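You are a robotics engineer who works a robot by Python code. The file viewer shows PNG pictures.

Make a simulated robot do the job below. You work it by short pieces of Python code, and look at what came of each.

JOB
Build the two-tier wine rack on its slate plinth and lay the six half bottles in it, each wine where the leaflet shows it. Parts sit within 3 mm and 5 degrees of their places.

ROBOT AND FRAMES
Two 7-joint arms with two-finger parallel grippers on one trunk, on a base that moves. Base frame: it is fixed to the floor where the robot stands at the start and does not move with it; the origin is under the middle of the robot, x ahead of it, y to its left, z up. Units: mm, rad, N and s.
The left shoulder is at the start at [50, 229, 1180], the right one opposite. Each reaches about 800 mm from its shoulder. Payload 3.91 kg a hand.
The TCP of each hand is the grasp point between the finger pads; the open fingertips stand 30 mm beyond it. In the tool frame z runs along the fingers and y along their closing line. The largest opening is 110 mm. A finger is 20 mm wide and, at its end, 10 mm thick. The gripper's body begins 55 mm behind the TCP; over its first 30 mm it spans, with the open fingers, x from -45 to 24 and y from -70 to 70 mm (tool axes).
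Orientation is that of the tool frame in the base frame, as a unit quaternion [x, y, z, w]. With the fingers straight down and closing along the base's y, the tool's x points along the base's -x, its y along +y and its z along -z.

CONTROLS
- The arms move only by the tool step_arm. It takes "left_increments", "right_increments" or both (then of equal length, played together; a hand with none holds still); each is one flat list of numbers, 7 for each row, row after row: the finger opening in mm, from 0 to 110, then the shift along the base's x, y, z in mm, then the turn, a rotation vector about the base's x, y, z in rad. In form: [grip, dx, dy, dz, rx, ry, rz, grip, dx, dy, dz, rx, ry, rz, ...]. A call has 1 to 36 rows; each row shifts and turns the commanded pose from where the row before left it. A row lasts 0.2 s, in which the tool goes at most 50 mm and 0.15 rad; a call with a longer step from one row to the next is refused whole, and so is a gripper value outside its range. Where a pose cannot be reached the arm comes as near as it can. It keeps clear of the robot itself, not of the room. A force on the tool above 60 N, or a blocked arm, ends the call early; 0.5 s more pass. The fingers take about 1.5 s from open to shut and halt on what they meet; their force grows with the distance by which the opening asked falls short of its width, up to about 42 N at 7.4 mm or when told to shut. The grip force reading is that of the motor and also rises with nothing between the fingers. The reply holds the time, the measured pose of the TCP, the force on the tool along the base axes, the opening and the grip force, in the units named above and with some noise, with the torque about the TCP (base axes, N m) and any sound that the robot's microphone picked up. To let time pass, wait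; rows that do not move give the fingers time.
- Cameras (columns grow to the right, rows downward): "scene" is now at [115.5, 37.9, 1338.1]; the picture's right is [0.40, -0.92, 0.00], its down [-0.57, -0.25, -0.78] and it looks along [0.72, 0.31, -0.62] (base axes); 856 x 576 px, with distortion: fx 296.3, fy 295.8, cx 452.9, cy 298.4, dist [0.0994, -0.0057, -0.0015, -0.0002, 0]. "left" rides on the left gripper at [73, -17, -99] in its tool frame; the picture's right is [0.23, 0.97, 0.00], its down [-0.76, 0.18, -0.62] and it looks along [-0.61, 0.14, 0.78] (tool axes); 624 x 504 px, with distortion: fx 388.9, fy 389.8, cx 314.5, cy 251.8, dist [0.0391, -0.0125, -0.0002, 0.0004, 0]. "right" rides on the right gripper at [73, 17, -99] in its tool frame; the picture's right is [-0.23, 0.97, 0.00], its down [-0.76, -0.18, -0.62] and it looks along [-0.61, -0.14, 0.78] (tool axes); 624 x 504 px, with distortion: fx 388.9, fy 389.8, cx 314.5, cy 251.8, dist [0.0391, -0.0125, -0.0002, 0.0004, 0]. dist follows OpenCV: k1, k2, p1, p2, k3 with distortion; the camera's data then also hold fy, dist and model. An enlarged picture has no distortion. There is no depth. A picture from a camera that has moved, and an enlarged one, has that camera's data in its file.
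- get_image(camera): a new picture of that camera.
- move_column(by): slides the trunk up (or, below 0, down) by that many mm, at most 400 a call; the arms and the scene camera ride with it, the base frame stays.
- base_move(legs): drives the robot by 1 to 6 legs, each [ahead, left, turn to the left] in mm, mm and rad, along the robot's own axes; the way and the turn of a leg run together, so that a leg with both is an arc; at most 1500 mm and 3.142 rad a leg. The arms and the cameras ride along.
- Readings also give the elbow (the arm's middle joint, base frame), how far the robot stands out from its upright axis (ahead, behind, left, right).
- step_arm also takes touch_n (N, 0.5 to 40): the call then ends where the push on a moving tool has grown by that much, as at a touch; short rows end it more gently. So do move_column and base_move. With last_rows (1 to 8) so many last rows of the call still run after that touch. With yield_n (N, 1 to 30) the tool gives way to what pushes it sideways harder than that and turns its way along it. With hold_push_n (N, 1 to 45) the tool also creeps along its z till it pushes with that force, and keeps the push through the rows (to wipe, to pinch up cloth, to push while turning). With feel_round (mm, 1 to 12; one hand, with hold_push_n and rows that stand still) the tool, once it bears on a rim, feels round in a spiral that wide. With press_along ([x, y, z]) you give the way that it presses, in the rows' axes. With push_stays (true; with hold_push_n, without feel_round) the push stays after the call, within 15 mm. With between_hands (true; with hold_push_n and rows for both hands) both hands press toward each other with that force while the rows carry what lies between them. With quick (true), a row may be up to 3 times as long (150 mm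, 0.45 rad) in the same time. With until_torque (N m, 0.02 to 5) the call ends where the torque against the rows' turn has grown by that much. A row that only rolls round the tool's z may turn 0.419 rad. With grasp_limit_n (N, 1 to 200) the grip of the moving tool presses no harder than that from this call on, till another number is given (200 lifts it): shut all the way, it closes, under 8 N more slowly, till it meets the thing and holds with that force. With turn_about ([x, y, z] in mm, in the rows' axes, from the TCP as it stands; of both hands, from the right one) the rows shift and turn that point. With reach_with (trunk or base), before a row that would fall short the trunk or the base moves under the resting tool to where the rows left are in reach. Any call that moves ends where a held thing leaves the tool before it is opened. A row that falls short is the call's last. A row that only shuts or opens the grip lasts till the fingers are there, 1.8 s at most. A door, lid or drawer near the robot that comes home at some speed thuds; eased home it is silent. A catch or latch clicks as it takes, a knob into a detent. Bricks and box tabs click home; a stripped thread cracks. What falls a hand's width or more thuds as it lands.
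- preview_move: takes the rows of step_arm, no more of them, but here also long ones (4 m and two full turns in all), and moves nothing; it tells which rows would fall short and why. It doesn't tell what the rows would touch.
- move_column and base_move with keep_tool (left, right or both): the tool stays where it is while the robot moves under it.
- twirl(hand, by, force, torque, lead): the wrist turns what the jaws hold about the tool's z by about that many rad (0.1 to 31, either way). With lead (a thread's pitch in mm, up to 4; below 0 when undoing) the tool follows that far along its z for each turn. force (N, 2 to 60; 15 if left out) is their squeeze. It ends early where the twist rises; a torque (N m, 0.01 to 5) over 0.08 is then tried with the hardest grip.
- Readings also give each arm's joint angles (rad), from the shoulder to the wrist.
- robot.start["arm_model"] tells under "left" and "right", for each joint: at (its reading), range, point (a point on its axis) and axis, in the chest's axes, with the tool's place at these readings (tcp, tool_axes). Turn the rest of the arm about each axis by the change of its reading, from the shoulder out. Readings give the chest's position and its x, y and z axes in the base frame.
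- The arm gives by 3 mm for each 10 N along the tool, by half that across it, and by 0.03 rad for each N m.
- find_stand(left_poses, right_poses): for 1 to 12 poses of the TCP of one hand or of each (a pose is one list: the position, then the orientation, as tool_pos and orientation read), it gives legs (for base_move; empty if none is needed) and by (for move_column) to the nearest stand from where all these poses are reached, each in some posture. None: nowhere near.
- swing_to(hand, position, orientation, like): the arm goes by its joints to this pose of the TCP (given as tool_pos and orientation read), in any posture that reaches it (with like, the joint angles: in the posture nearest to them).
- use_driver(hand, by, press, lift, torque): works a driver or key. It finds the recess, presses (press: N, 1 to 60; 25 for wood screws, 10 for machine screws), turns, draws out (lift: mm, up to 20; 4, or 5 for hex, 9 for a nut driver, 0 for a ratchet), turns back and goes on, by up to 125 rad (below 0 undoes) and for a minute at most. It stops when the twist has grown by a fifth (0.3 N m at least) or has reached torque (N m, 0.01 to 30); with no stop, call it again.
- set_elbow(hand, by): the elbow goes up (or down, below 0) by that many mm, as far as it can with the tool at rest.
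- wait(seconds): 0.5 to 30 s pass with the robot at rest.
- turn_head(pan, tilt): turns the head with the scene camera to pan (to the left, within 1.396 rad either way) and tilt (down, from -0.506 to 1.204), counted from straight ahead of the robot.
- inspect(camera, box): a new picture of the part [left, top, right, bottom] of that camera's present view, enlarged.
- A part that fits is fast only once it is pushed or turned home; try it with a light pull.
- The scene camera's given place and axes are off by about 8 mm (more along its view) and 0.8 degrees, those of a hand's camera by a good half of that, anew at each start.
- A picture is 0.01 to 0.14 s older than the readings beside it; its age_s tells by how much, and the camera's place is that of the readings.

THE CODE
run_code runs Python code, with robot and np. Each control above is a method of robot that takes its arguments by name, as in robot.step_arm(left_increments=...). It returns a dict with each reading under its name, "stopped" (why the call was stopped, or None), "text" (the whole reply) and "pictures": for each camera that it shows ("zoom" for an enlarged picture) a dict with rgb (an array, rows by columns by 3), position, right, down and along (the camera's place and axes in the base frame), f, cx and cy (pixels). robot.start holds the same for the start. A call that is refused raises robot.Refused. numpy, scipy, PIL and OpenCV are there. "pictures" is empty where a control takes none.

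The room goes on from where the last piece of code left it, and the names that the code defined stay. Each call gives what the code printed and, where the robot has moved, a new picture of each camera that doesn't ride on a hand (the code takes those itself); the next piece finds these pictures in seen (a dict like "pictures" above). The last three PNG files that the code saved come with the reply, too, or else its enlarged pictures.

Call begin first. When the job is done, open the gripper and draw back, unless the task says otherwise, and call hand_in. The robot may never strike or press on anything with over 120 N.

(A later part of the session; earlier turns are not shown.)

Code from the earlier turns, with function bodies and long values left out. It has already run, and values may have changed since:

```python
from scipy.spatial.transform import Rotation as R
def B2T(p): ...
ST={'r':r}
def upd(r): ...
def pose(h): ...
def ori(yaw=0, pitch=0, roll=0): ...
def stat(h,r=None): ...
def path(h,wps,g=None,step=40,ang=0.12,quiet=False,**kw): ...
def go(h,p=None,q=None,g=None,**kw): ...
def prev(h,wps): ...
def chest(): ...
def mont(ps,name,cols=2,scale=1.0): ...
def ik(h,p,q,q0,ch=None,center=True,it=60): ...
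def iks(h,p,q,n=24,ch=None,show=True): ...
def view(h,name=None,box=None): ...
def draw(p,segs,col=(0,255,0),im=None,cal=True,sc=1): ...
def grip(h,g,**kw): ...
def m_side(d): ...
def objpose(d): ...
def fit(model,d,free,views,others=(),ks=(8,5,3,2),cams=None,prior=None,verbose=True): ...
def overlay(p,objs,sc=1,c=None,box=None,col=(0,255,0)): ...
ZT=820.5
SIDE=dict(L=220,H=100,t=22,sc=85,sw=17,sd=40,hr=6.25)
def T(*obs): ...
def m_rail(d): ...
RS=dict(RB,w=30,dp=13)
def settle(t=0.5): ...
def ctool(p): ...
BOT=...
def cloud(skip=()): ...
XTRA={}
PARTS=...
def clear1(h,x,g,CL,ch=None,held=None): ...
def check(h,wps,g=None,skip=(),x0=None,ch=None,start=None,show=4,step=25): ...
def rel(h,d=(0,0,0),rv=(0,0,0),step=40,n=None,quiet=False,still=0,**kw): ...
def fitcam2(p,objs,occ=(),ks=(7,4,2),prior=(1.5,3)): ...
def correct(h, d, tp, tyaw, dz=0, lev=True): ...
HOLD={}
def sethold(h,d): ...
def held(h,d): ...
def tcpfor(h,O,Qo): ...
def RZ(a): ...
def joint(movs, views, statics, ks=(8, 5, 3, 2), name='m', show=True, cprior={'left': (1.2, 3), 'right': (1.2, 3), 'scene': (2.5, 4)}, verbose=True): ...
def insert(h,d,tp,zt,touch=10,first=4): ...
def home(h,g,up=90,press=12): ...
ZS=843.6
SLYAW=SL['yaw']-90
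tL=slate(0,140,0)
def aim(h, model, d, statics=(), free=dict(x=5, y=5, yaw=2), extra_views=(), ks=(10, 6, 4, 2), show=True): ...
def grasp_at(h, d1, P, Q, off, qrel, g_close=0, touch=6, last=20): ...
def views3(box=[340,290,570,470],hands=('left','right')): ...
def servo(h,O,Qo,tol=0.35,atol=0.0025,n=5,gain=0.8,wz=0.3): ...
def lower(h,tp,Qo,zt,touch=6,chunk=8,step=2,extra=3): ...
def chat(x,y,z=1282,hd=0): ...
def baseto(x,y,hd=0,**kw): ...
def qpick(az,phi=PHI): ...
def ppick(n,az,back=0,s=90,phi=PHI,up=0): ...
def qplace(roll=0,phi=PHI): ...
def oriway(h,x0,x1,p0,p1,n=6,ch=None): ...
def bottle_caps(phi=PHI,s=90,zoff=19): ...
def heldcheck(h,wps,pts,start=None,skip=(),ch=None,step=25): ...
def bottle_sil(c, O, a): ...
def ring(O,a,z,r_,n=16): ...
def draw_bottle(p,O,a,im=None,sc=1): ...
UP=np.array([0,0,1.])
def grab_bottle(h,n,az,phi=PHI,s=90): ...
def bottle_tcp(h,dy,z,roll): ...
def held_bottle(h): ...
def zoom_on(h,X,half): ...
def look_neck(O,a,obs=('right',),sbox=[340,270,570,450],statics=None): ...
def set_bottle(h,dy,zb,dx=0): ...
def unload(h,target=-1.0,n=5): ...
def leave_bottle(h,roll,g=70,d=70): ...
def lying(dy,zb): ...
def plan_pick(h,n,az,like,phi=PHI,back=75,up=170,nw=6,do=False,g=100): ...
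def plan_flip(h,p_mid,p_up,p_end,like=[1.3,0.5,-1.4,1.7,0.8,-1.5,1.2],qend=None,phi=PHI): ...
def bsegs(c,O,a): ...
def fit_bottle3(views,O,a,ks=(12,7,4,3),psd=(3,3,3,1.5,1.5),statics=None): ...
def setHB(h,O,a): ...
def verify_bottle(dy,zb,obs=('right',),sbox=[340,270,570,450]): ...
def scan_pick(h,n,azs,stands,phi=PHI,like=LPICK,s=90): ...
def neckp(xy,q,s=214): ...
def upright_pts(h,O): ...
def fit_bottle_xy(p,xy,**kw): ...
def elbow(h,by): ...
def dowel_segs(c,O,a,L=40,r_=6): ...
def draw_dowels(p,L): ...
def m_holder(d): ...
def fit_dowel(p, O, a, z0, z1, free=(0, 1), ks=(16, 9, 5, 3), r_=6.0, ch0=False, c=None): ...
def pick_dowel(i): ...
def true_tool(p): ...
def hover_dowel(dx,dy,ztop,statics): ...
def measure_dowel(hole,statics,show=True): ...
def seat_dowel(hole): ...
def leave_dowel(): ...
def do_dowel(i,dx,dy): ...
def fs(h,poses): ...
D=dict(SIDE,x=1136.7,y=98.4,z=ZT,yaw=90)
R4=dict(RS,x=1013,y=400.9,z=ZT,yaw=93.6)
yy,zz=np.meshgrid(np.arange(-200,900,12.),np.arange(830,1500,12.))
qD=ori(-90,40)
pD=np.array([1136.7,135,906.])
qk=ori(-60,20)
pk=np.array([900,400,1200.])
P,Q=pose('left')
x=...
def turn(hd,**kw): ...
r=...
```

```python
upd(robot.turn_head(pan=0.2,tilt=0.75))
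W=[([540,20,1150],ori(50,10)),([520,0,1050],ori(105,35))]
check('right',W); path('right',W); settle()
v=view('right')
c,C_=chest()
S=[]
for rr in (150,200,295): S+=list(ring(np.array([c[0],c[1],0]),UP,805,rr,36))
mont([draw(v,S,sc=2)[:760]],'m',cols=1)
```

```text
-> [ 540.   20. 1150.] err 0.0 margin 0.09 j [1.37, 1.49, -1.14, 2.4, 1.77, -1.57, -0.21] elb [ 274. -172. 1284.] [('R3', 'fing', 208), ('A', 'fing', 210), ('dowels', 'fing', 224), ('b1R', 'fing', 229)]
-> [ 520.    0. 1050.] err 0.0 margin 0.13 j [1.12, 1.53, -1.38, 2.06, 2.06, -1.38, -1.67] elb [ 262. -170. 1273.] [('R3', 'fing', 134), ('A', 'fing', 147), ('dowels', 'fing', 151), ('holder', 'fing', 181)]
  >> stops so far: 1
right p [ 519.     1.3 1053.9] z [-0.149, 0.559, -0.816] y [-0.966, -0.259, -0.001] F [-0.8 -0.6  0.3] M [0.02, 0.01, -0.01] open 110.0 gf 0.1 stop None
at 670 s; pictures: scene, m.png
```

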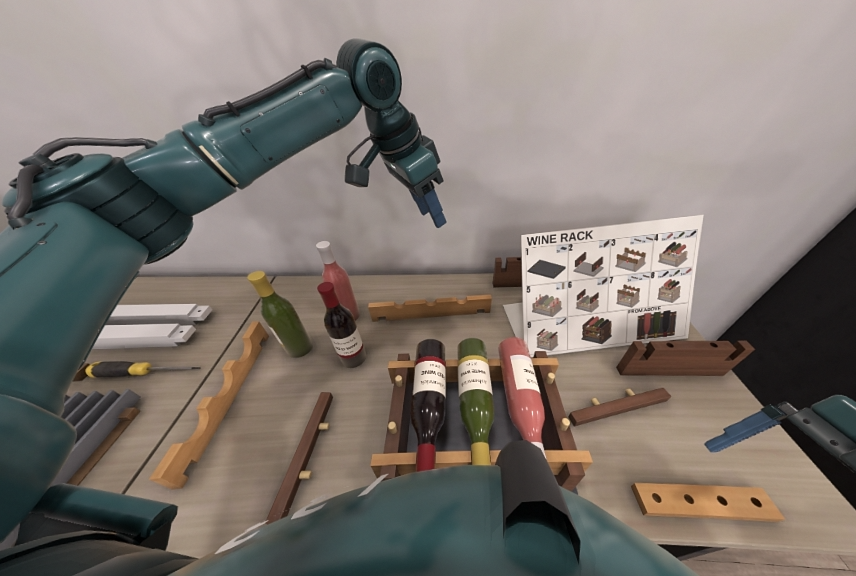

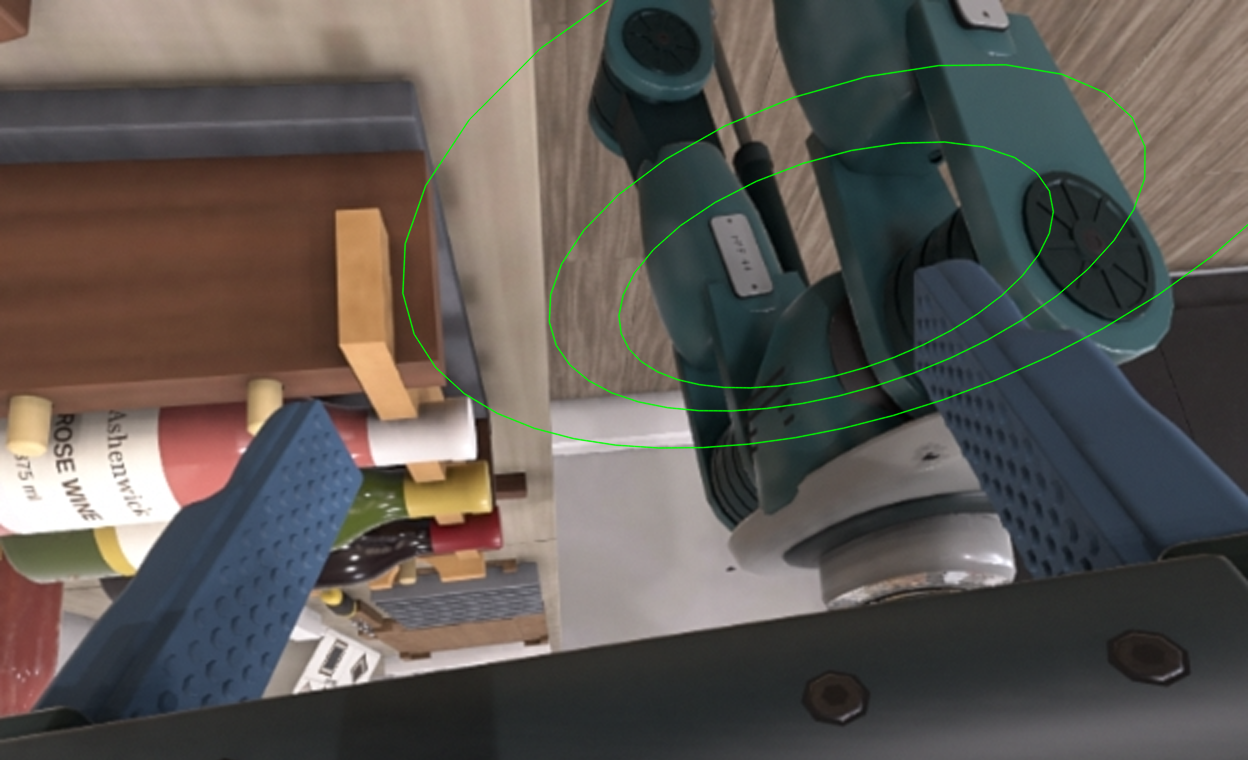

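```python
def run(h,rows,**kw):
    r=None
    for i in range(0,len(rows),36):
        r=upd(robot.step_arm(**{h+'_increments':[float(x) for row in rows[i:i+36] for x in row]},**kw))
        extra=[l for l in r['text'].split('\n') if not any(l.startswith(k) for k in ('time','left_','right_','trunk travel','robot x','stands out','chest','head pan','stops so far')) and 'joints allow' not in l]
        if extra: print('  >>',' | '.join(extra))
        if r['stopped'] or any('out of reach' in l for l in extra): r['short']=True; break
    return r
path('right',[([540,20,1150],ori(50,10)),([560,40,1220],ori(-14))])
def heading():
    C_=chest()[1]; return np.degrees(np.arctan2(C_[1,0],C_[0,0]))
baseto(200,375,heading())
def R2W(v):
    c,_=chest(); return np.array([c[0],c[1],0])+RZ(heading()).apply(v)
hd=heading()
W=[(R2W([480,420,1200]),ori(hd-30,20)),(R2W([300,600,1200]),ori(hd-10,20)),(R2W([90,680,1190]),ori(hd+5,25))]
check('left',W); r=prev('left',W)
```

```text
right p [ 559.9   38.5 1219.6] z [0.003, 0.003, -1.0] y [0.24, 0.971, 0.004] F [ 0.5 -0.2 -0.3] M [0.01, 0.02, 0.01] open 110.0 gf 0.0 stop None
base [ 198.8  376.6 1283.2] hd -14.6 dt 1.8 None ['stops so far: 1']
-> [ 769.   662.4 1200. ] err 0.0 margin 0.45 j [1.49, 1.31, -1.16, 1.64, 1.64, -1.55, -0.19] elb [ 474.  846. 1283.] [('red2', 'fing', 120), ('white1', 'fing', 157), ('b1L', 'fing', 194), ('dowels', 'fing', 208)]
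-> [ 640.1  881.9 1200. ] err 0.0 margin 0.46 j [1.46, 1.93, -1.2, 1.69, 1.78, -1.51, -0.39] elb [ 291.  896. 1300.] [('white1', 'fing', 159), ('red2', 'fing', 163), ('rose2', 'fing', 247), ('dowels', 'fing', 284)]
-> [ 457.  1012.1 1190. ] err 0.0 margin 0.14 j [1.59, 2.43, -1.32, 1.6, 1.86, -1.51, -0.71] elb [ 145.  852. 1284.] [('R2', 'fing', 290), ('white1', 'fing', 320), ('table', 'any', 338), ('red2', 'fing', 371)]
every row is in reach
at 676 s; pictures: scene
```

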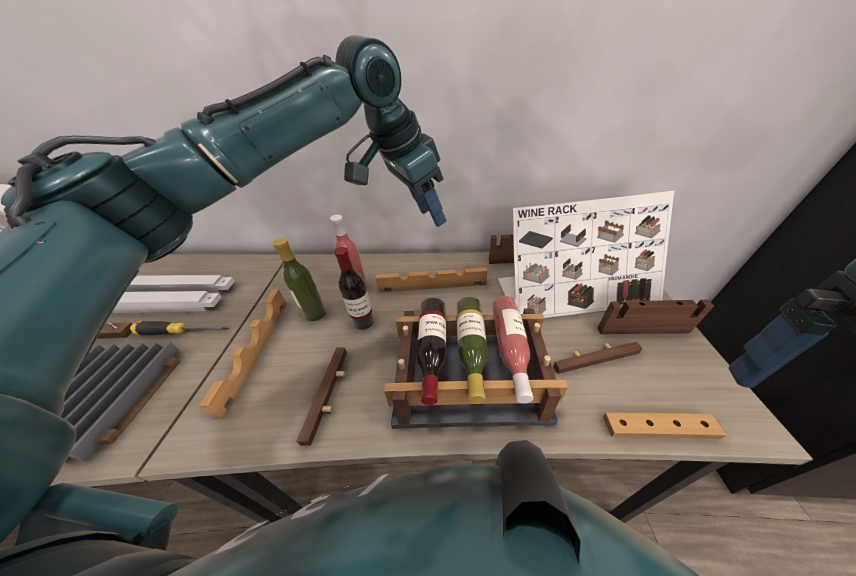

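```python
W[-1]=(R2W([150,690,1190]),ori(hd,25))
path('left',W)
r=turn(-90.5)
upd(robot.turn_head(pan=1.35,tilt=0.7))
def sidestep(d):
    t0=ST['r']['time']; r=upd(robot.base_move(legs=[[0,float(d),0]])); print('base',chest()[0],'hd %.1f'%heading(),'dt %.1f'%(r['time']-t0),r['stopped']); return r,r['time']-t0
if not r['stopped']:
    for d in (40,30,25):
        r,dt=sidestep(d)
        if r['stopped']: break
stat('left'); stat('right')
```

```text
left p [ 518.5 1003.2 1192.3] z [0.41, -0.105, -0.906] y [0.25, 0.968, 0.001] F [ 0.3 -0.3  0.7] M [0.04, -0.03, -0.01] open 44.4 gf 0.0 stop None
base [ 198.5  375.1 1280.4] hd -89.0 dt 3.7 None ['stops so far: 1'] L [ 889.4  237.7 1192. ] [1.541, 2.265, -1.302, 1.538, 1.864, -1.482, -0.702]
base [ 238.1  376.3 1280.8] hd -89.0 dt 1.4 None
base [ 269.5  376.1 1279.6] hd -89.0 dt 1.3 None
base [ 293.5  377.6 1280.2] hd -89.0 dt 1.2 None
left p [ 984.3  237.8 1192.3] z [0.01, -0.423, -0.906] y [1.0, 0.018, 0.003] F [ 0.8  0.4 -0.5] M [0.01, -0.02, 0.01] open 44.4 gf 0.0 stop None
right p [  37.8   56.3 1220.3] z [0.003, 0.002, -1.0] y [1.0, 0.025, 0.003] F [0.7 0.4 0. ] M [0.0, 0.01, -0.05] open 110.0 gf 0.0 stop None
at 691 s; pictures: scene
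```

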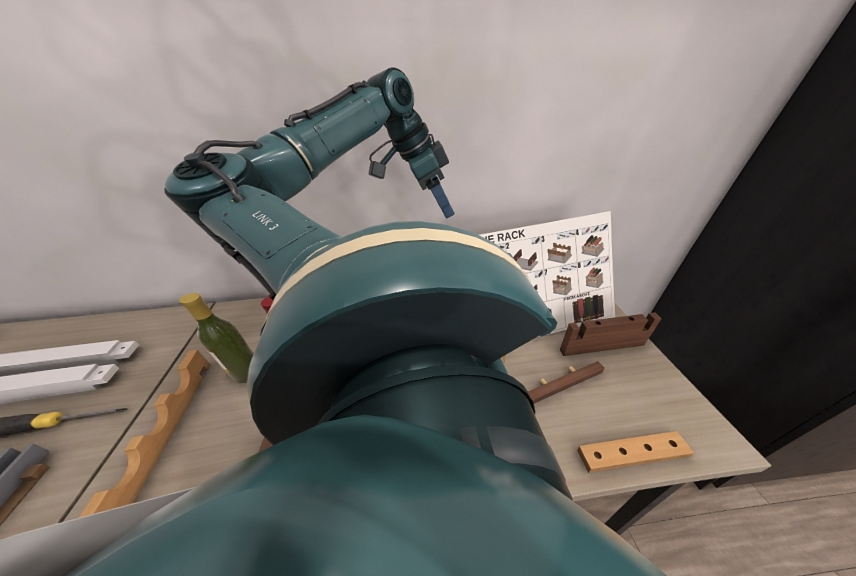

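```python
W=[([200,-20,1160],ori(-30,0)),([330,-60,1120],ori(30,5)),([400,-60,1080],ori(85,25))]
check('right',W); r=prev('right',W)
path('right',W); settle()
v=view('right'); c,_=chest()
S=[(np.array([x,c[1]+y0,z]),np.array([x,c[1]+y1,z])) for x,z in((526,820),(500,820),(475,820),(450,820)) for y0,y1 in((-200,200),)]
S+=[(np.array([x,c[1],600]),np.array([x,c[1],1000])) for x in (450,475,500,526)]
mont([draw(v,S,sc=2)[:760]],'m',cols=1)
```

```text
-> [ 200.  -20. 1160.] err 0.0 margin 0.09 j [1.51, 0.57, -1.27, 1.95, 1.62, -1.84, 0.35] elb [ -81.   50. 1270.] [('table', 'any', 309), ('A', 'fing', 396), ('R3', 'fing', 405), ('b1R', 'fing', 410)]
-> [ 330.  -60. 1120.] err 0.0 margin 0.19 j [1.47, 0.19, -1.35, 1.54, 1.52, -1.7, -0.74] elb [  33.   16. 1253.] [('table', 'any', 268), ('holder', 'fing', 303), ('A', 'fing', 337), ('R3', 'fing', 342)]
-> [ 400.  -60. 1080.] err 0.0 margin 0.18 j [1.4, -0.17, -1.35, 0.88, 1.69, -1.83, -1.94] elb [ 143.   27. 1233.] [('holder', 'fing', 224), ('table', 'any', 228), ('R3', 'fing', 248), ('A', 'fing', 254)]
every row is in reach
right p [ 399.7  -60.8 1079.9] z [0.038, 0.428, -0.903] y [-0.996, 0.087, -0.001] F [-0.9 -0.3 -0.3] M [-0.01, 0.02, 0.01] open 110.0 gf 0.2 stop None
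at 697 s; pictures: scene, m.png
```

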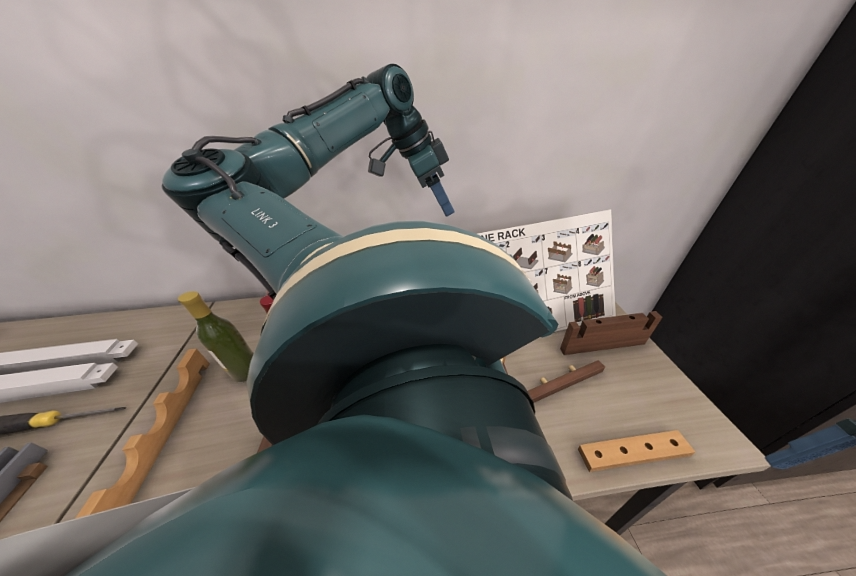

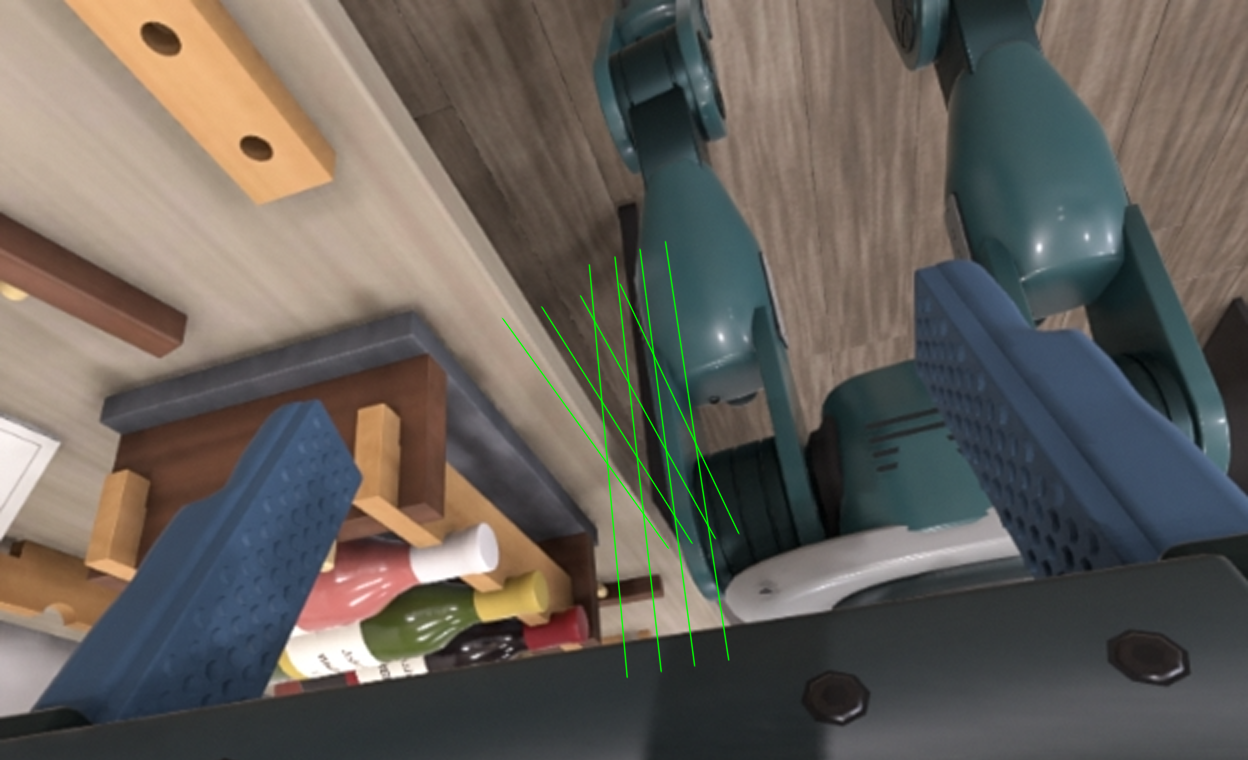

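```python
go('left',[1020,300,1170],ori(-90,30))
r,dt=sidestep(22)
def column(by,**kw):
    t0=ST['r']['time']; r=upd(robot.move_column(by=float(by),**kw)); print('column',chest()[0],'dt %.1f'%(r['time']-t0),r['stopped'],'L',pose('left')[0],r['left_joint angles'],B2T(r['left_elbow'])); return r
if not r['stopped']:
    r=column(-70,keep_tool='left')
    if not r['stopped']: r=column(-60,keep_tool='left')
v=view('right'); c,_=chest()
S=[(np.array([x,c[1]+y0,z]),np.array([x,c[1]+y1,z])) for x,z in((526,820),(500,820)) for y0,y1 in((-200,200),)]
S+=[(np.array([x,c[1],600]),np.array([x,c[1],1000])) for x in (500,526)]
mont([draw(v,S,sc=2)[:760]],'m',cols=1)
```

```text
left p [1018.5  300.2 1169.7] z [-0.003, -0.502, -0.865] y [1.0, -0.005, -0.001] F [ 0.4 -0.5 -0.8] M [0.0, -0.02, 0.03] open 44.4 gf 0.0 stop None
base [ 314.7  378.3 1275.2] hd -89.0 dt 1.2 None
column [ 313.8  377.1 1207.7] dt 1.7 None L [1040.7  299.7 1170.9] [1.496, 2.279, -1.152, 1.267, 1.951, -1.635, -0.937] [ 787.   521.6 1229.8]
column [ 314.2  376.7 1148.6] dt 1.4 None L [1040.6  299.3 1171.1] [1.337, 2.236, -0.939, 1.154, 1.981, -1.745, -0.922] [ 796.5  505.  1202.8]
at 702 s; pictures: scene, m.png
```

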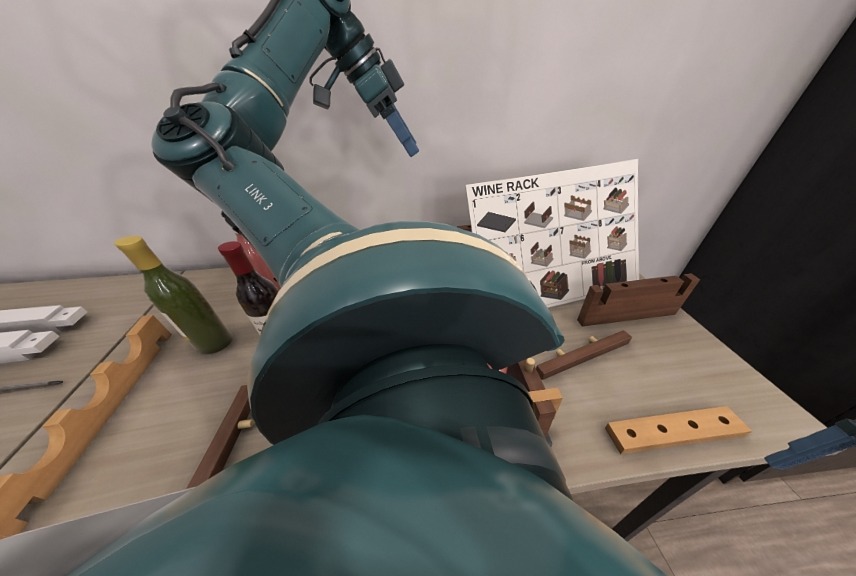

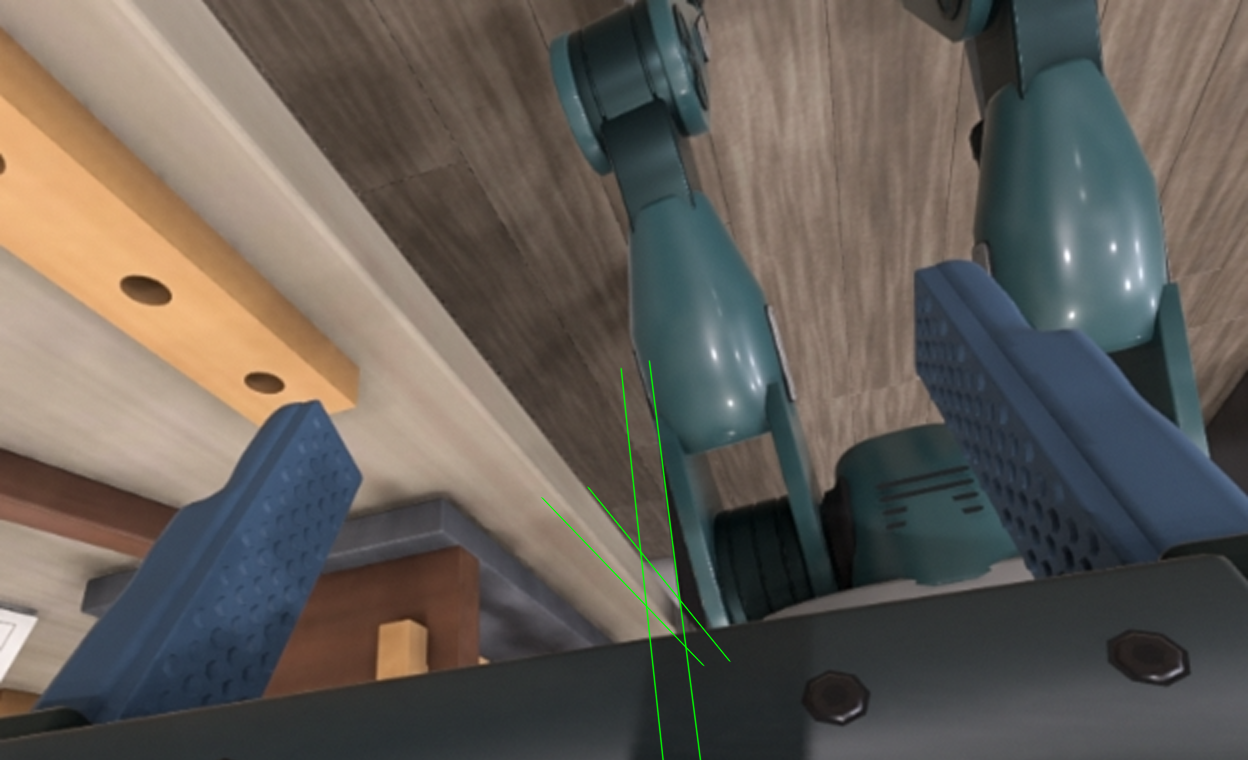

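```python
def qDt(t): return R.from_euler('y',-t,degrees=True)*ori(-90,40)
for t in (0,4,7):
    q=qDt(t); z=q.apply([0,0,1]); pg=np.array([1136.7,133,906.])-np.array([12*z[0],0,0])
    W=[(np.array([1090,260,1060.]),q),(pg-z*40+[0,0,45],q),(pg-z*0+[0,0,0],q)]
    print(t,z.round(2).tolist()); check('left',W,g=46,skip=['D']); prev('left',W)
```

```text
0 [0.0, -0.64, -0.77]
-> [1090.  260. 1060.] err 0.0 margin 0.30 j [1.65, 2.13, -1.34, 1.02, 2.01, -1.49, -1.1] elb [ 814.  484. 1141.] [('wall', 'body', 60), ('red2', 'upper', 70), ('leaflet', 'fing', 72), ('b1L', 'upper', 103)]
-> [1136.7  158.7  981.6] err 0.0 margin 0.48 j [1.84, 1.77, -1.79, 0.59, 2.17, -1.31, -1.28] elb [ 851.  375. 1134.] [('wall', 'body', 13), ('leaflet', 'body', 49), ('red2', 'upper', 76), ('b1L', 'upper', 95)]
-> [1136.7  133.   906. ] err 45.4 margin 0.00 j [1.83, 1.59, -2.57, 0.45, 2.86, -1.14, -1.55] elb [ 854.  326. 1134.] [('wall', 'body', 11), ('table', 'any', 45), ('leaflet', 'fore', 46), ('R4', 'body', 66)]
every row is in reach
4 [0.05, -0.64, -0.76]
-> [1090.  260. 1060.] err 0.0 margin 0.31 j [1.67, 2.17, -1.35, 1.1, 1.98, -1.43, -1.11] elb [ 809.  493. 1138.] [('wall', 'body', 63), ('red2', 'upper', 64), ('leaflet', 'fing', 73), ('b1L', 'upper', 102)]
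-> [1133.9  158.7  981.6] err 0.0 margin 0.44 j [1.84, 1.85, -1.75, 0.75, 2.08, -1.23, -1.24] elb [ 847.  398. 1128.] [('wall', 'body', 18), ('leaflet', 'body', 43), ('red2', 'upper', 68), ('b1L', 'upper', 91)]
-> [1136.1  133.   906. ] err 0.0 margin 0.17 j [2.08, 1.73, -2.4, 0.6, 2.5, -1.06, -1.44] elb [ 852.  359. 1119.] [('wall', 'body', 16), ('table', 'any', 53), ('leaflet', 'body', 58), ('R4', 'body', 72)]
every row is in reach
7 [0.09, -0.64, -0.76]
-> [1090.  260. 1060.] err 0.0 margin 0.32 j [1.68, 2.19, -1.36, 1.15, 1.95, -1.39, -1.12] elb [ 804.  500. 1135.] [('red2', 'upper', 60), ('wall', 'body', 64), ('leaflet', 'fing', 74), ('b1L', 'upper', 101)]
-> [1131.8  158.7  981.4] err 0.0 margin 0.41 j [1.85, 1.89, -1.74, 0.85, 2.03, -1.17, -1.22] elb [ 843.  411. 1124.] [('wall', 'body', 22), ('leaflet', 'body', 40), ('red2', 'upper', 63), ('b1L', 'upper', 88)]
-> [1135.6  133.   906. ] err 0.0 margin 0.30 j [2.07, 1.79, -2.27, 0.7, 2.34, -1.0, -1.39] elb [ 849.  375. 1113.] [('wall', 'body', 18), ('table', 'any', 52), ('leaflet', 'body', 53), ('R4', 'body', 69)]
every row is in reach
at 702 s; pictures: scene
```

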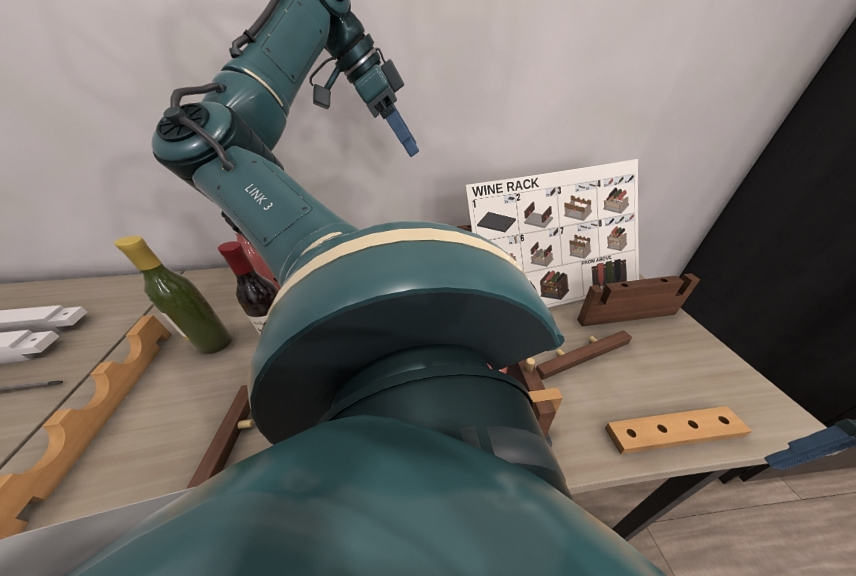

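```python
elbow('left',35)
q=qDt(4); z=q.apply([0,0,1]); pg=np.array([1136.1,133,906.])
go('left',[1090,260,1070],q,g=50,step=25); print(B2T(ST['r']['left_elbow']))
r=go('left',[1120,200,1000],q,step=15,touch_n=5); print(B2T(ST['r']['left_elbow']),ST['r']['left_joint angles']); settle()
d1,P,Q=aim('left',m_side,D)
```

```text
elbow [ 779.6  511.5 1234.2] [1.147, 2.314, -1.016, 1.147, 2.197, -1.623, -0.993]
left p [1089.3  259.5 1069.1] z [0.05, -0.644, -0.763] y [0.998, -0.003, 0.068] F [-0.7  0.6  0.3] M [0.03, 0.01, -0.04] open 50.3 gf 0.0 stop None
[ 805.   497.  1171.5]
left p [1121.7  201.7 1000.3] z [0.05, -0.644, -0.763] y [0.998, -0.003, 0.068] F [ 0.2 -0.2 -0.3] M [0.04, 0.01, -0.02] open 50.3 gf 0.1 stop None
[ 836.7  441.2 1146.7] [1.569, 1.981, -1.574, 0.899, 2.201, -1.223, -1.241]
x=1135.25(0.08) y=99.52(0.18) yaw=90.03(0.06) | n 158 med 0.25
  rel [  14.8 -100.2 -179. ] ctool-tcp [-1.1 -1.8 -0.8]
at 710 s; pictures: scene, m.png
```

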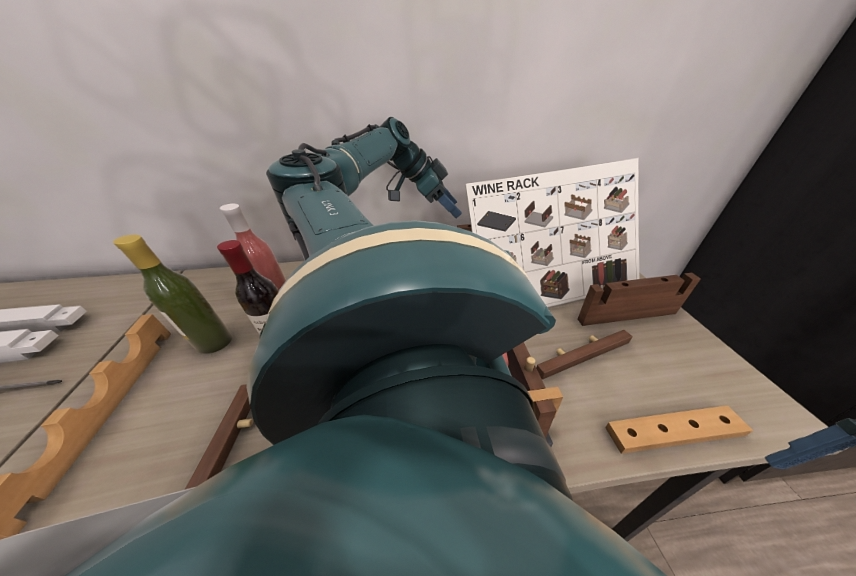

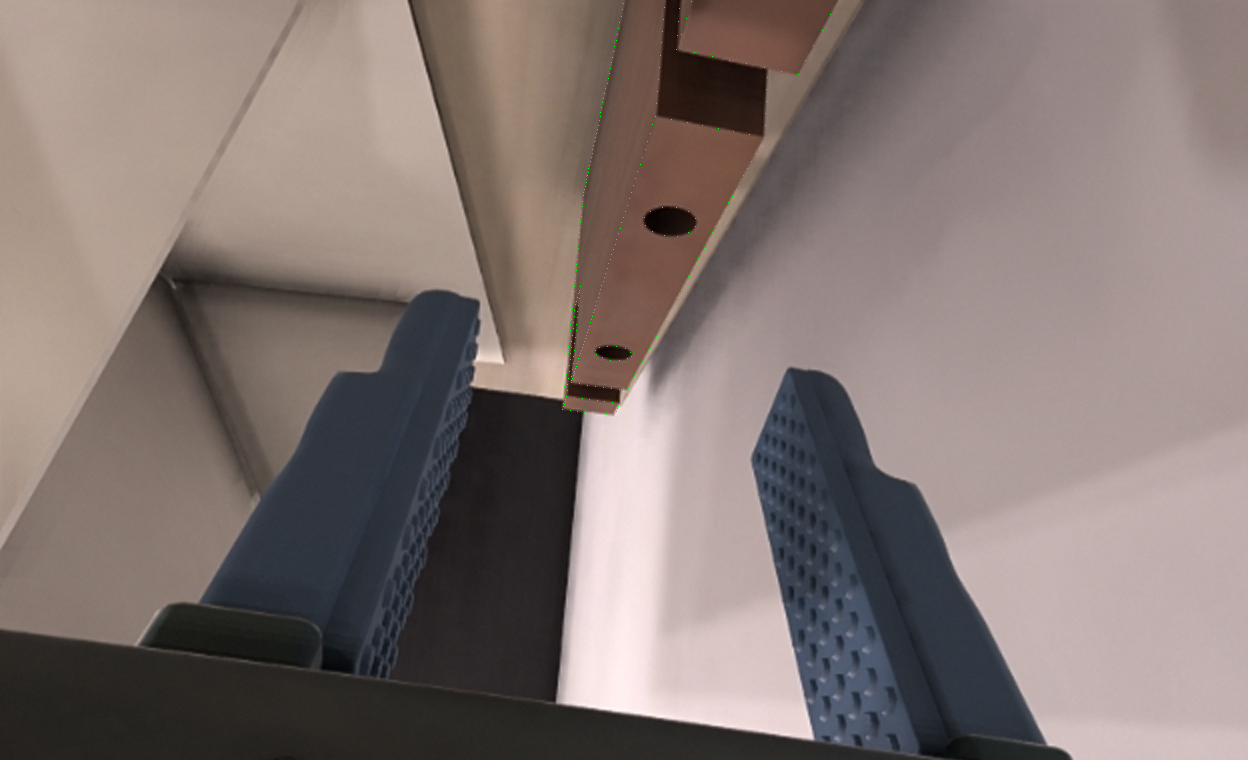

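```python
pg=np.array([1135.8,132,909.])
r=go('left',pg-z*25+[0,0,35],q,step=12,touch_n=5)
if not r['stopped']: r=go('left',pg,q,step=6,touch_n=5)
print(B2T(ST['r']['left_elbow']),ST['r']['left_joint angles']); settle()
v=view('left'); d2=fit(m_side,D,['x','y'],[v],ks=(8,5,3,2),prior=dict(x=3,y=3)); P,Q=ctool(v); print(np.array([d2['x'],d2['y'],920.5])-P)
mont([overlay(v,[(m_side,d2)],2)[:760]],'m',cols=1)
```

```text
left p [1134.4  147.8  961.7] z [0.062, -0.646, -0.761] y [0.997, 0.005, 0.076] F [1.  0.3 0.3] M [0.01, 0.05, 0.01] open 50.3 gf 0.1 stop None
left p [1133.8  133.5  909.5] z [0.056, -0.639, -0.767] y [0.997, 0.002, 0.071] F [ 0.1  0.6 -0.2] M [-0.02, 0.01, 0.0] open 50.3 gf 0.1 stop None
[ 850.9  363.1 1128.2] [1.766, 1.716, -2.185, 0.642, 2.604, -1.026, -1.442]
x=1137.07(0.02) y=98.04(0.04) | n 346 med 0.34
[  1.3 -33.2  10.6]
at 716 s; pictures: scene, m.png
```

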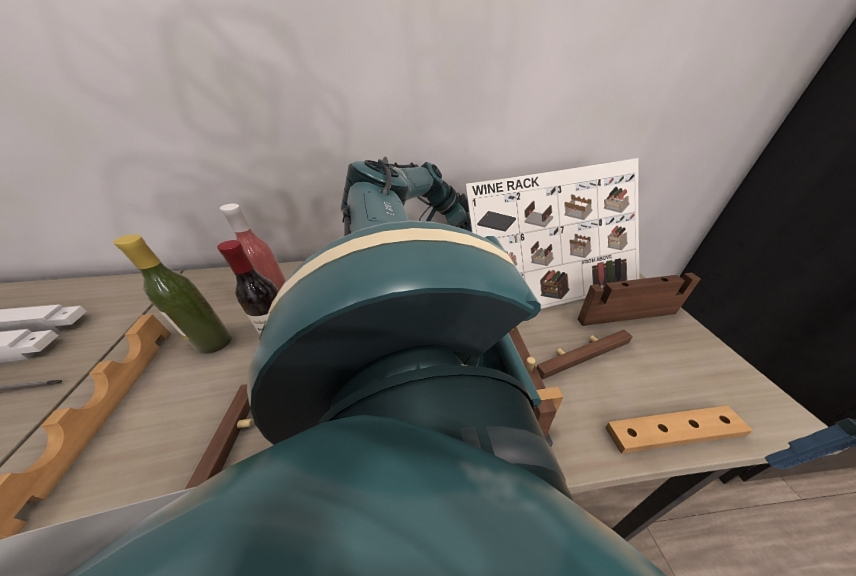

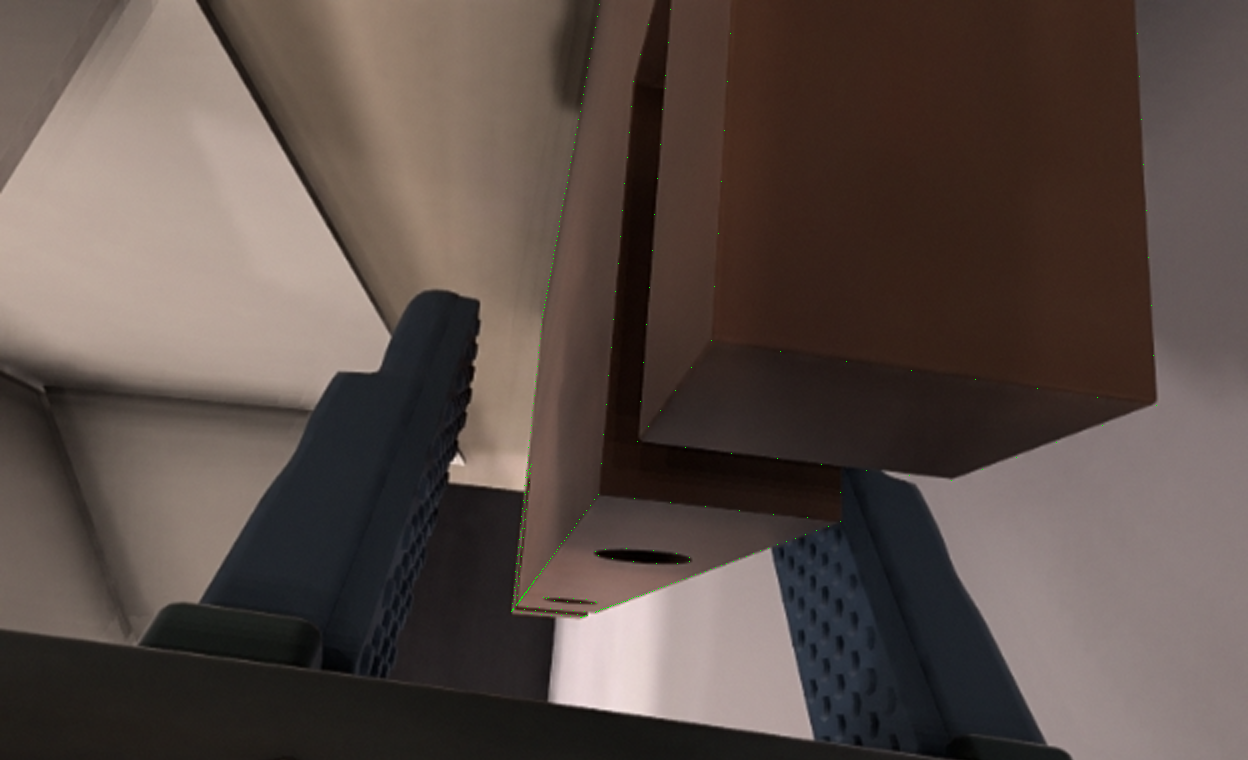

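```python
grip('left',30); grip('left',0); settle(); stat('left')
sethold('left',dict(D,x=pose('left')[0][0]+1.3+6,y=pose('left')[0][1]-33.2,z=pose('left')[0][2]+10.6-100,rol=-4*1))
r=rel('left',[-2,0,20],step=5); settle(); stat('left')
def inhand(h,model,dims,show=True,ks=(25,16,10,6,3,2),prior=None):
    v=view(h); P,Q=ctool(v); o,q_=HOLD[h]; O=P+Q.apply(o); yaw,pit,rol=(Q*q_).as_euler('ZYX',degrees=True)
    d=dict(dims,x=O[0],y=O[1],z=O[2],yaw=yaw,pit=pit,rol=rol)
    d=fit(model,d,['x','y','z','yaw','pit','rol'],[v],ks=ks,prior=prior or dict(x=3,y=3,z=3,yaw=1,pit=1.5,rol=1.5))
    O2,Q2=objpose(d); new=(Q.inv().apply(O2-P),Q.inv()*Q2); print('  in-hand',o,'->',new[0],'rot',np.degrees((new[1]*q_.inv()).as_rotvec()))
    if show: mont([overlay(v,[(model,d)],2)[:760]],'m',cols=1)
    return new
o,q_=HOLD['left']; print(o,q_.as_matrix().round(3).tolist())
new=inhand('left',m_side,SIDE)
```

```text
left p [1133.9  133.7  909.3] z [0.056, -0.64, -0.766] y [0.998, 0.004, 0.069] F [ 1.2 -0.2  0.4] M [-0.02, 0.06, 0.06] open 21.8 gf 42.0 stop None
left p [1132.   132.7  929.5] z [0.055, -0.638, -0.768] y [0.998, 0.002, 0.07] F [ 0.   0.  -3.3] M [0.06, 0.01, 0.02] open 21.8 gf 42.4 stop None
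left p [1132.1  132.9  929.4] z [0.053, -0.639, -0.768] y [0.998, -0.0, 0.069] F [ 0.4 -0.7 -3. ] M [0.09, -0.01, 0.0] open 21.8 gf 41.8 stop None
[31.9  1.  90.2] [[0.769, 0.004, -0.64], [0.004, -1.0, -0.001], [-0.64, -0.002, -0.769]]
x=1143.91(0.10) y=98.06(0.11) z=841.73(0.10) yaw=93.85(0.06) pit=0.11(0.06) rol=-3.89(0.11) | n 269 med 0.28
  in-hand [31.9  1.  90.2] -> [31.9  5.6 88.8] rot [-2.4  0.1 -3. ]
at 720 s; pictures: scene, m.png
```

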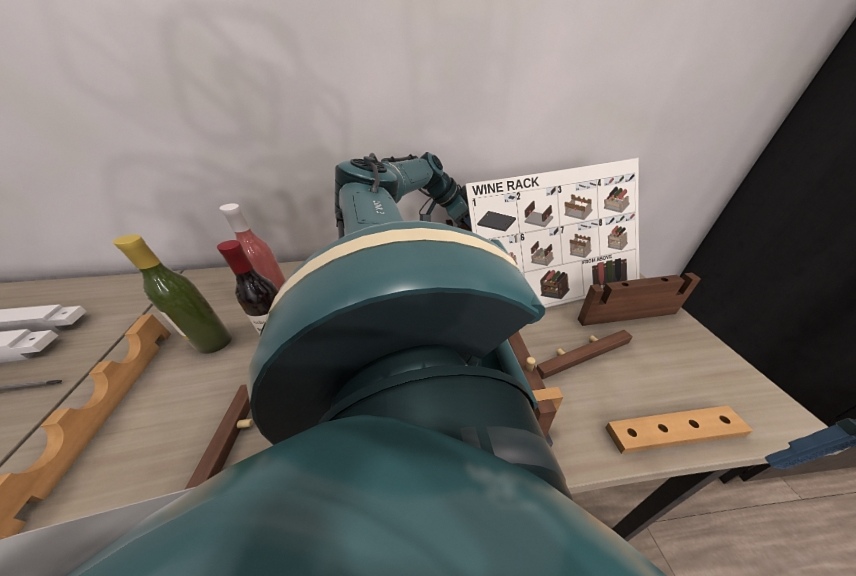

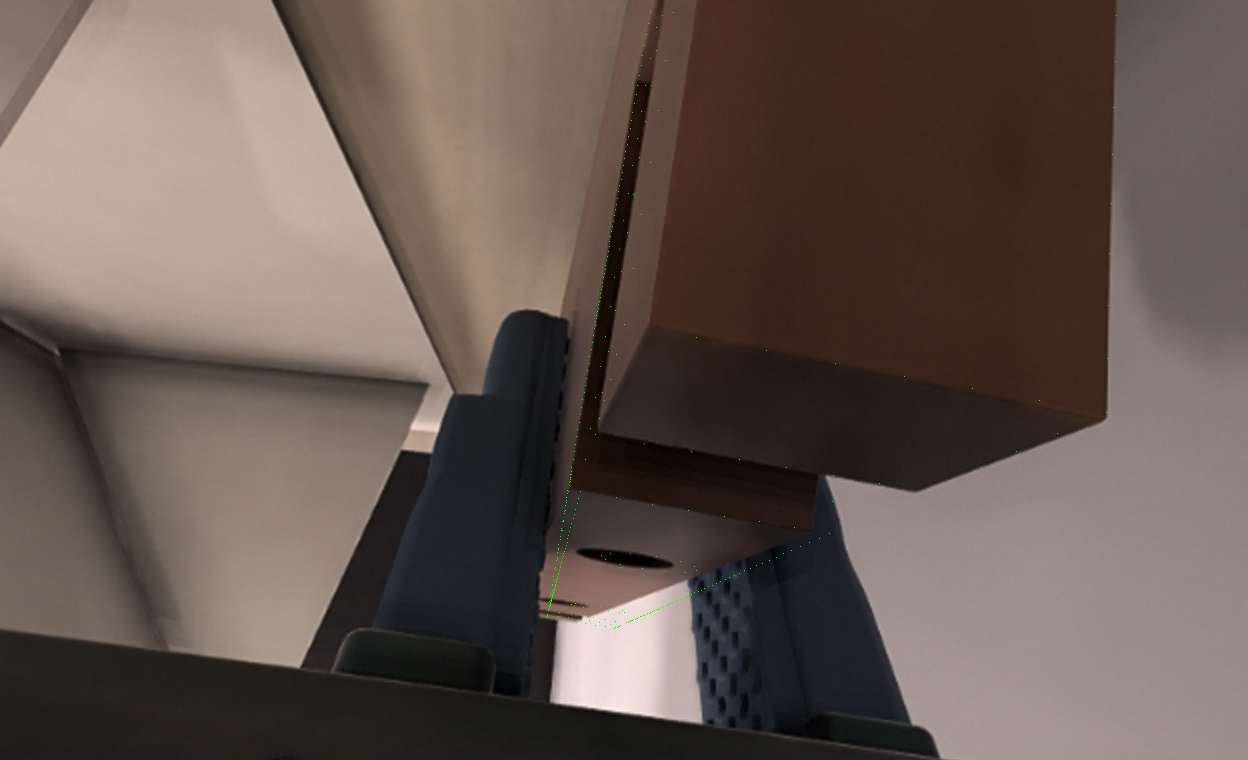

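```python
del PARTS['D']
def held_pts(h,model,dims):
    o,q_=HOLD[h]; S=model(dims)[0]; X=np.concatenate([np.linspace(a,b,max(2,int(np.linalg.norm(a-b)/10))) for a,b in S]); return o+q_.apply(X)
DP=held_pts('left',m_side,SIDE)
W=[(np.array([1125,170,980.]),q),(np.array([1118,260,1080.]),q),(np.array([1105,300,1170.]),q),(np.array([1085,300,1225.]),q)]
check('left',W,g=22); heldcheck('left',W,DP); r=prev('left',W)
```

```text
-> [1125.  170.  980.] err 0.0 margin 0.53 j [1.62, 1.91, -1.67, 0.86, 2.21, -1.16, -1.24] elb [ 843.  420. 1140.] [('wall', 'body', 22), ('leaflet', 'body', 50), ('table', 'any', 94), ('b1L', 'upper', 96)]
-> [1118.  260. 1080.] err 0.0 margin 0.50 j [1.45, 2.07, -1.25, 0.87, 2.11, -1.45, -1.21] elb [ 825.  466. 1169.] [('wall', 'body', 28), ('leaflet', 'body', 50), ('red2', 'upper', 94), ('b1L', 'upper', 103)]
-> [1105.  300. 1170.] err 0.0 margin 0.35 j [1.21, 2.11, -0.91, 0.76, 2.1, -1.66, -1.2] elb [ 817.  469. 1209.] [('wall', 'body', 38), ('red2', 'upper', 101), ('leaflet', 'fing', 108), ('b1L', 'upper', 116)]
-> [1085.  300. 1225.] err 0.0 margin 0.28 j [1.06, 2.15, -0.74, 0.76, 2.14, -1.73, -1.13] elb [ 809.  469. 1237.] [('wall', 'body', 55), ('b1M', 'upper', 119), ('b1L', 'upper', 129), ('red2', 'upper', 133)]
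   held -> [1125.  170.  980.] [('table', 35), ('leafbase', 65), ('wall', 70), ('R4', 90)]
   held -> [1118.  260. 1080.] [('wall', 76), ('table', 85), ('R4', 93), ('leaflet', 96)]
   held -> [1105.  300. 1170.] [('wall', 86), ('leaflet', 95), ('R4', 155), ('table', 191)]
   held -> [1085.  300. 1225.] [('leaflet', 87), ('wall', 103), ('R4', 228), ('rose2', 257)]
every row is in reach
at 720 s; pictures: scene
```

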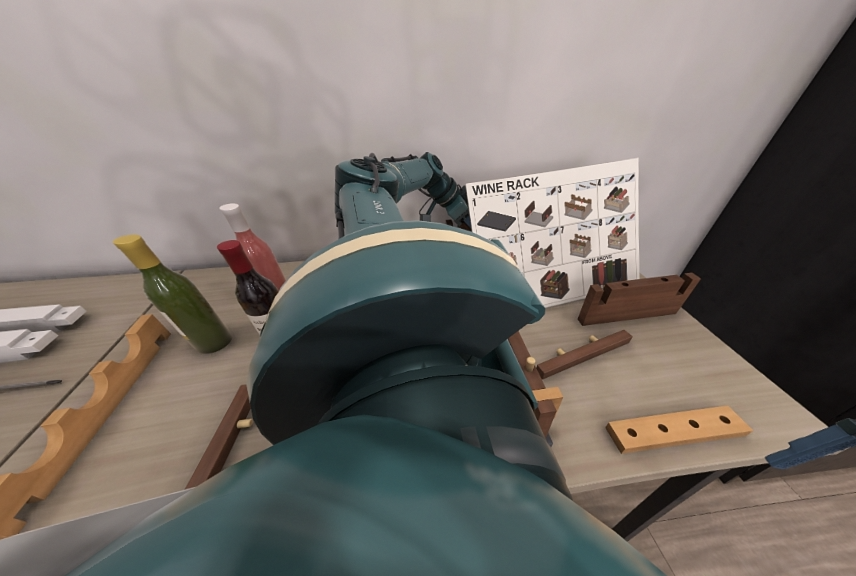

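```python
path('left',W[:3],step=12)
r=column(130)
r,dt=sidestep(-115)
path('right',[([240,-60,1140],ori(30,5)),([110,-20,1180],ori(-30,0)),([-40,50,1220],ori(-89))])
hd=heading()
W=[(R2W([200,660,1240]),ori(hd,40)),(R2W([380,520,1230]),ori(hd,40))]
check('left',W,g=22); heldcheck('left',W,DP); r=prev('left',W)
```

```text
left p [1105.9  299.  1169.6] z [0.051, -0.641, -0.766] y [0.998, 0.0, 0.066] F [-0.3  0.6 -3. ] M [0.1, 0.01, 0.0] open 21.8 gf 41.6 stop None
column [ 314.9  378.3 1273.6] dt 2.4 None L [1105.5  298.7 1299.2] [1.168, 2.112, -0.909, 0.737, 2.142, -1.653, -1.211] [ 815.7  465.3 1341.6]
base [ 199.5  376.  1272.4] hd -89.0 dt 1.8 None
right p [ -39.7   51.1 1218.1] z [0.002, -0.003, -1.0] y [1.0, 0.018, 0.002] F [ 0.4 -0.3 -0.3] M [-0.01, 0.04, 0.01] open 110.0 gf 0.0 stop None
-> [ 862.3  187.1 1240. ] err 0.0 margin 0.25 j [1.4, 2.32, -1.2, 1.63, 2.13, -1.24, -0.67] elb [ 666.  527. 1313.] [('leaflet', 'fing', 160), ('wall', 'body', 179), ('b1R', 'fing', 244), ('red2', 'upper', 260)]
-> [ 725.4    4.7 1230. ] err 0.0 margin 0.26 j [1.1, 1.97, -0.91, 1.96, 1.77, -1.0, 0.08] elb [ 719.  424. 1332.] [('leaflet', 'fing', 178), ('b1R', 'fing', 245), ('dowels', 'fing', 258), ('red2', 'upper', 262)]
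   held -> [ 862.3  187.1 1240. ] [('leaflet', 107), ('b1R', 185), ('b1M', 188), ('A', 216)]
   held -> [ 725.4    4.7 1230. ] [('leaflet', 150), ('b1R', 173), ('dowels', 184), ('b1M', 189)]
every row is in reach
at 736 s; pictures: scene
```

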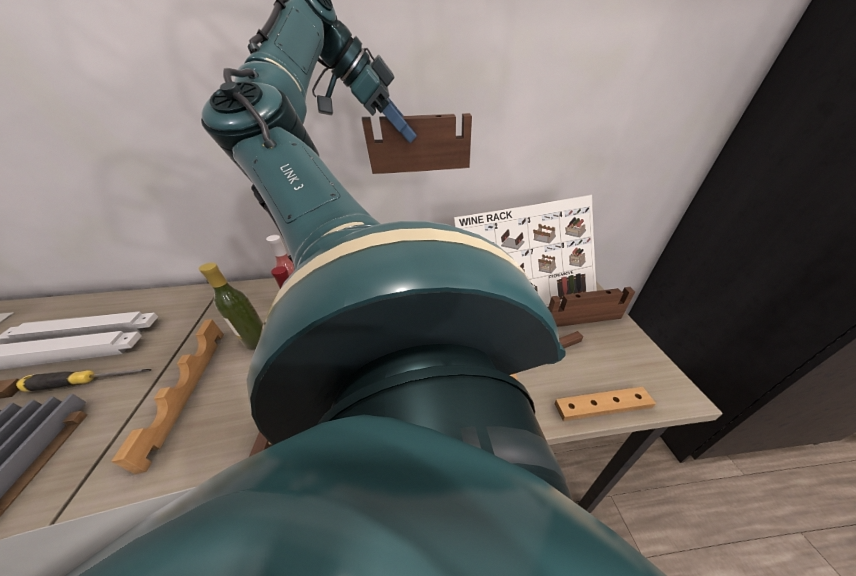

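```python
path('left',W,step=25)
r=turn(0); baseto(175,300)
upd(robot.turn_head(pan=0,tilt=0.72))
ZS2=ZS+100
p1,q1=tcpfor('left',[tL[0],tL[1],ZS2+40],RZ(SLYAW+180)); print(p1,q1.apply([0,0,1]),q1.apply([0,1,0]))
W=[(np.array([640,620,1220.]),q1),(np.array([p1[0],p1[1],1180.]),q1),(p1,q1)]
check('left',W+[(p1-[0,0,40],q1)],g=22); heldcheck('left',W,DP); r=prev('left',W+[(p1-[0,0,40],q1)])
```

```text
left p [ 725.1    4.4 1228.7] z [0.01, -0.647, -0.763] y [1.0, 0.018, -0.002] F [ 0.7  0.4 -2.8] M [0.09, 0.04, -0.04] open 21.8 gf 42.5 stop None
base [ 198.6  375.8 1272.7] hd 1.6 dt 4.1 None ['stops so far: 1'] L [ 562.9  906.8 1228.7] [1.103, 1.979, -0.929, 1.97, 1.768, -0.988, 0.08]
base [ 173.7  300.7 1274.5] hd 0.1 dt 2.1 None ['stops so far: 1']
[ 648.6  449.6 1073.3] [ 0.6 -0.  -0.8] [ 0.  1. -0.]
-> [ 640.  620. 1220.] err 0.0 margin 0.34 j [1.09, 1.23, -0.68, 2.16, 1.17, -1.54, 0.77] elb [ 333.  818. 1234.] [('red2', 'fing', 242), ('dowels', 'fing', 267), ('R3', 'fing', 277), ('B', 'fing', 282)]
-> [ 648.6  449.6 1180. ] err 0.0 margin 0.20 j [1.2, 0.68, -0.96, 2.18, 0.82, -1.81, 1.13] elb [ 461.  712. 1193.] [('b1L', 'fing', 179), ('dowels', 'fing', 187), ('b1M', 'fing', 206), ('B', 'fing', 206)]
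-> [ 648.6  449.6 1073.3] err 0.0 margin 0.24 j [0.98, 0.74, -1.11, 2.18, 0.57, -1.6, 1.18] elb [ 428.  725. 1146.] [('b1L', 'fing', 75), ('dowels', 'fing', 81), ('B', 'fing', 100), ('R3', 'fing', 114)]
-> [ 648.6  449.6 1033.3] err 0.0 margin 0.35 j [0.9, 0.74, -1.16, 2.14, 0.48, -1.51, 1.2] elb [ 417.  727. 1132.] [('b1L', 'fing', 39), ('dowels', 'fing', 43), ('B', 'fing', 60), ('R3', 'fing', 81)]
   held -> [ 640.  620. 1220.] [('red2', 107), ('white1', 162), ('dowels', 226), ('R1', 228)]
   held -> [ 648.6  449.6 1180. ] [('red2', 96), ('b1L', 122), ('dowels', 126), ('B', 146)]
   held -> [ 648.6  449.6 1073.3] [('dowels', 20), ('b1L', 29), ('B', 39), ('R3', 40)]
every row is in reach
at 748 s; pictures: scene
```

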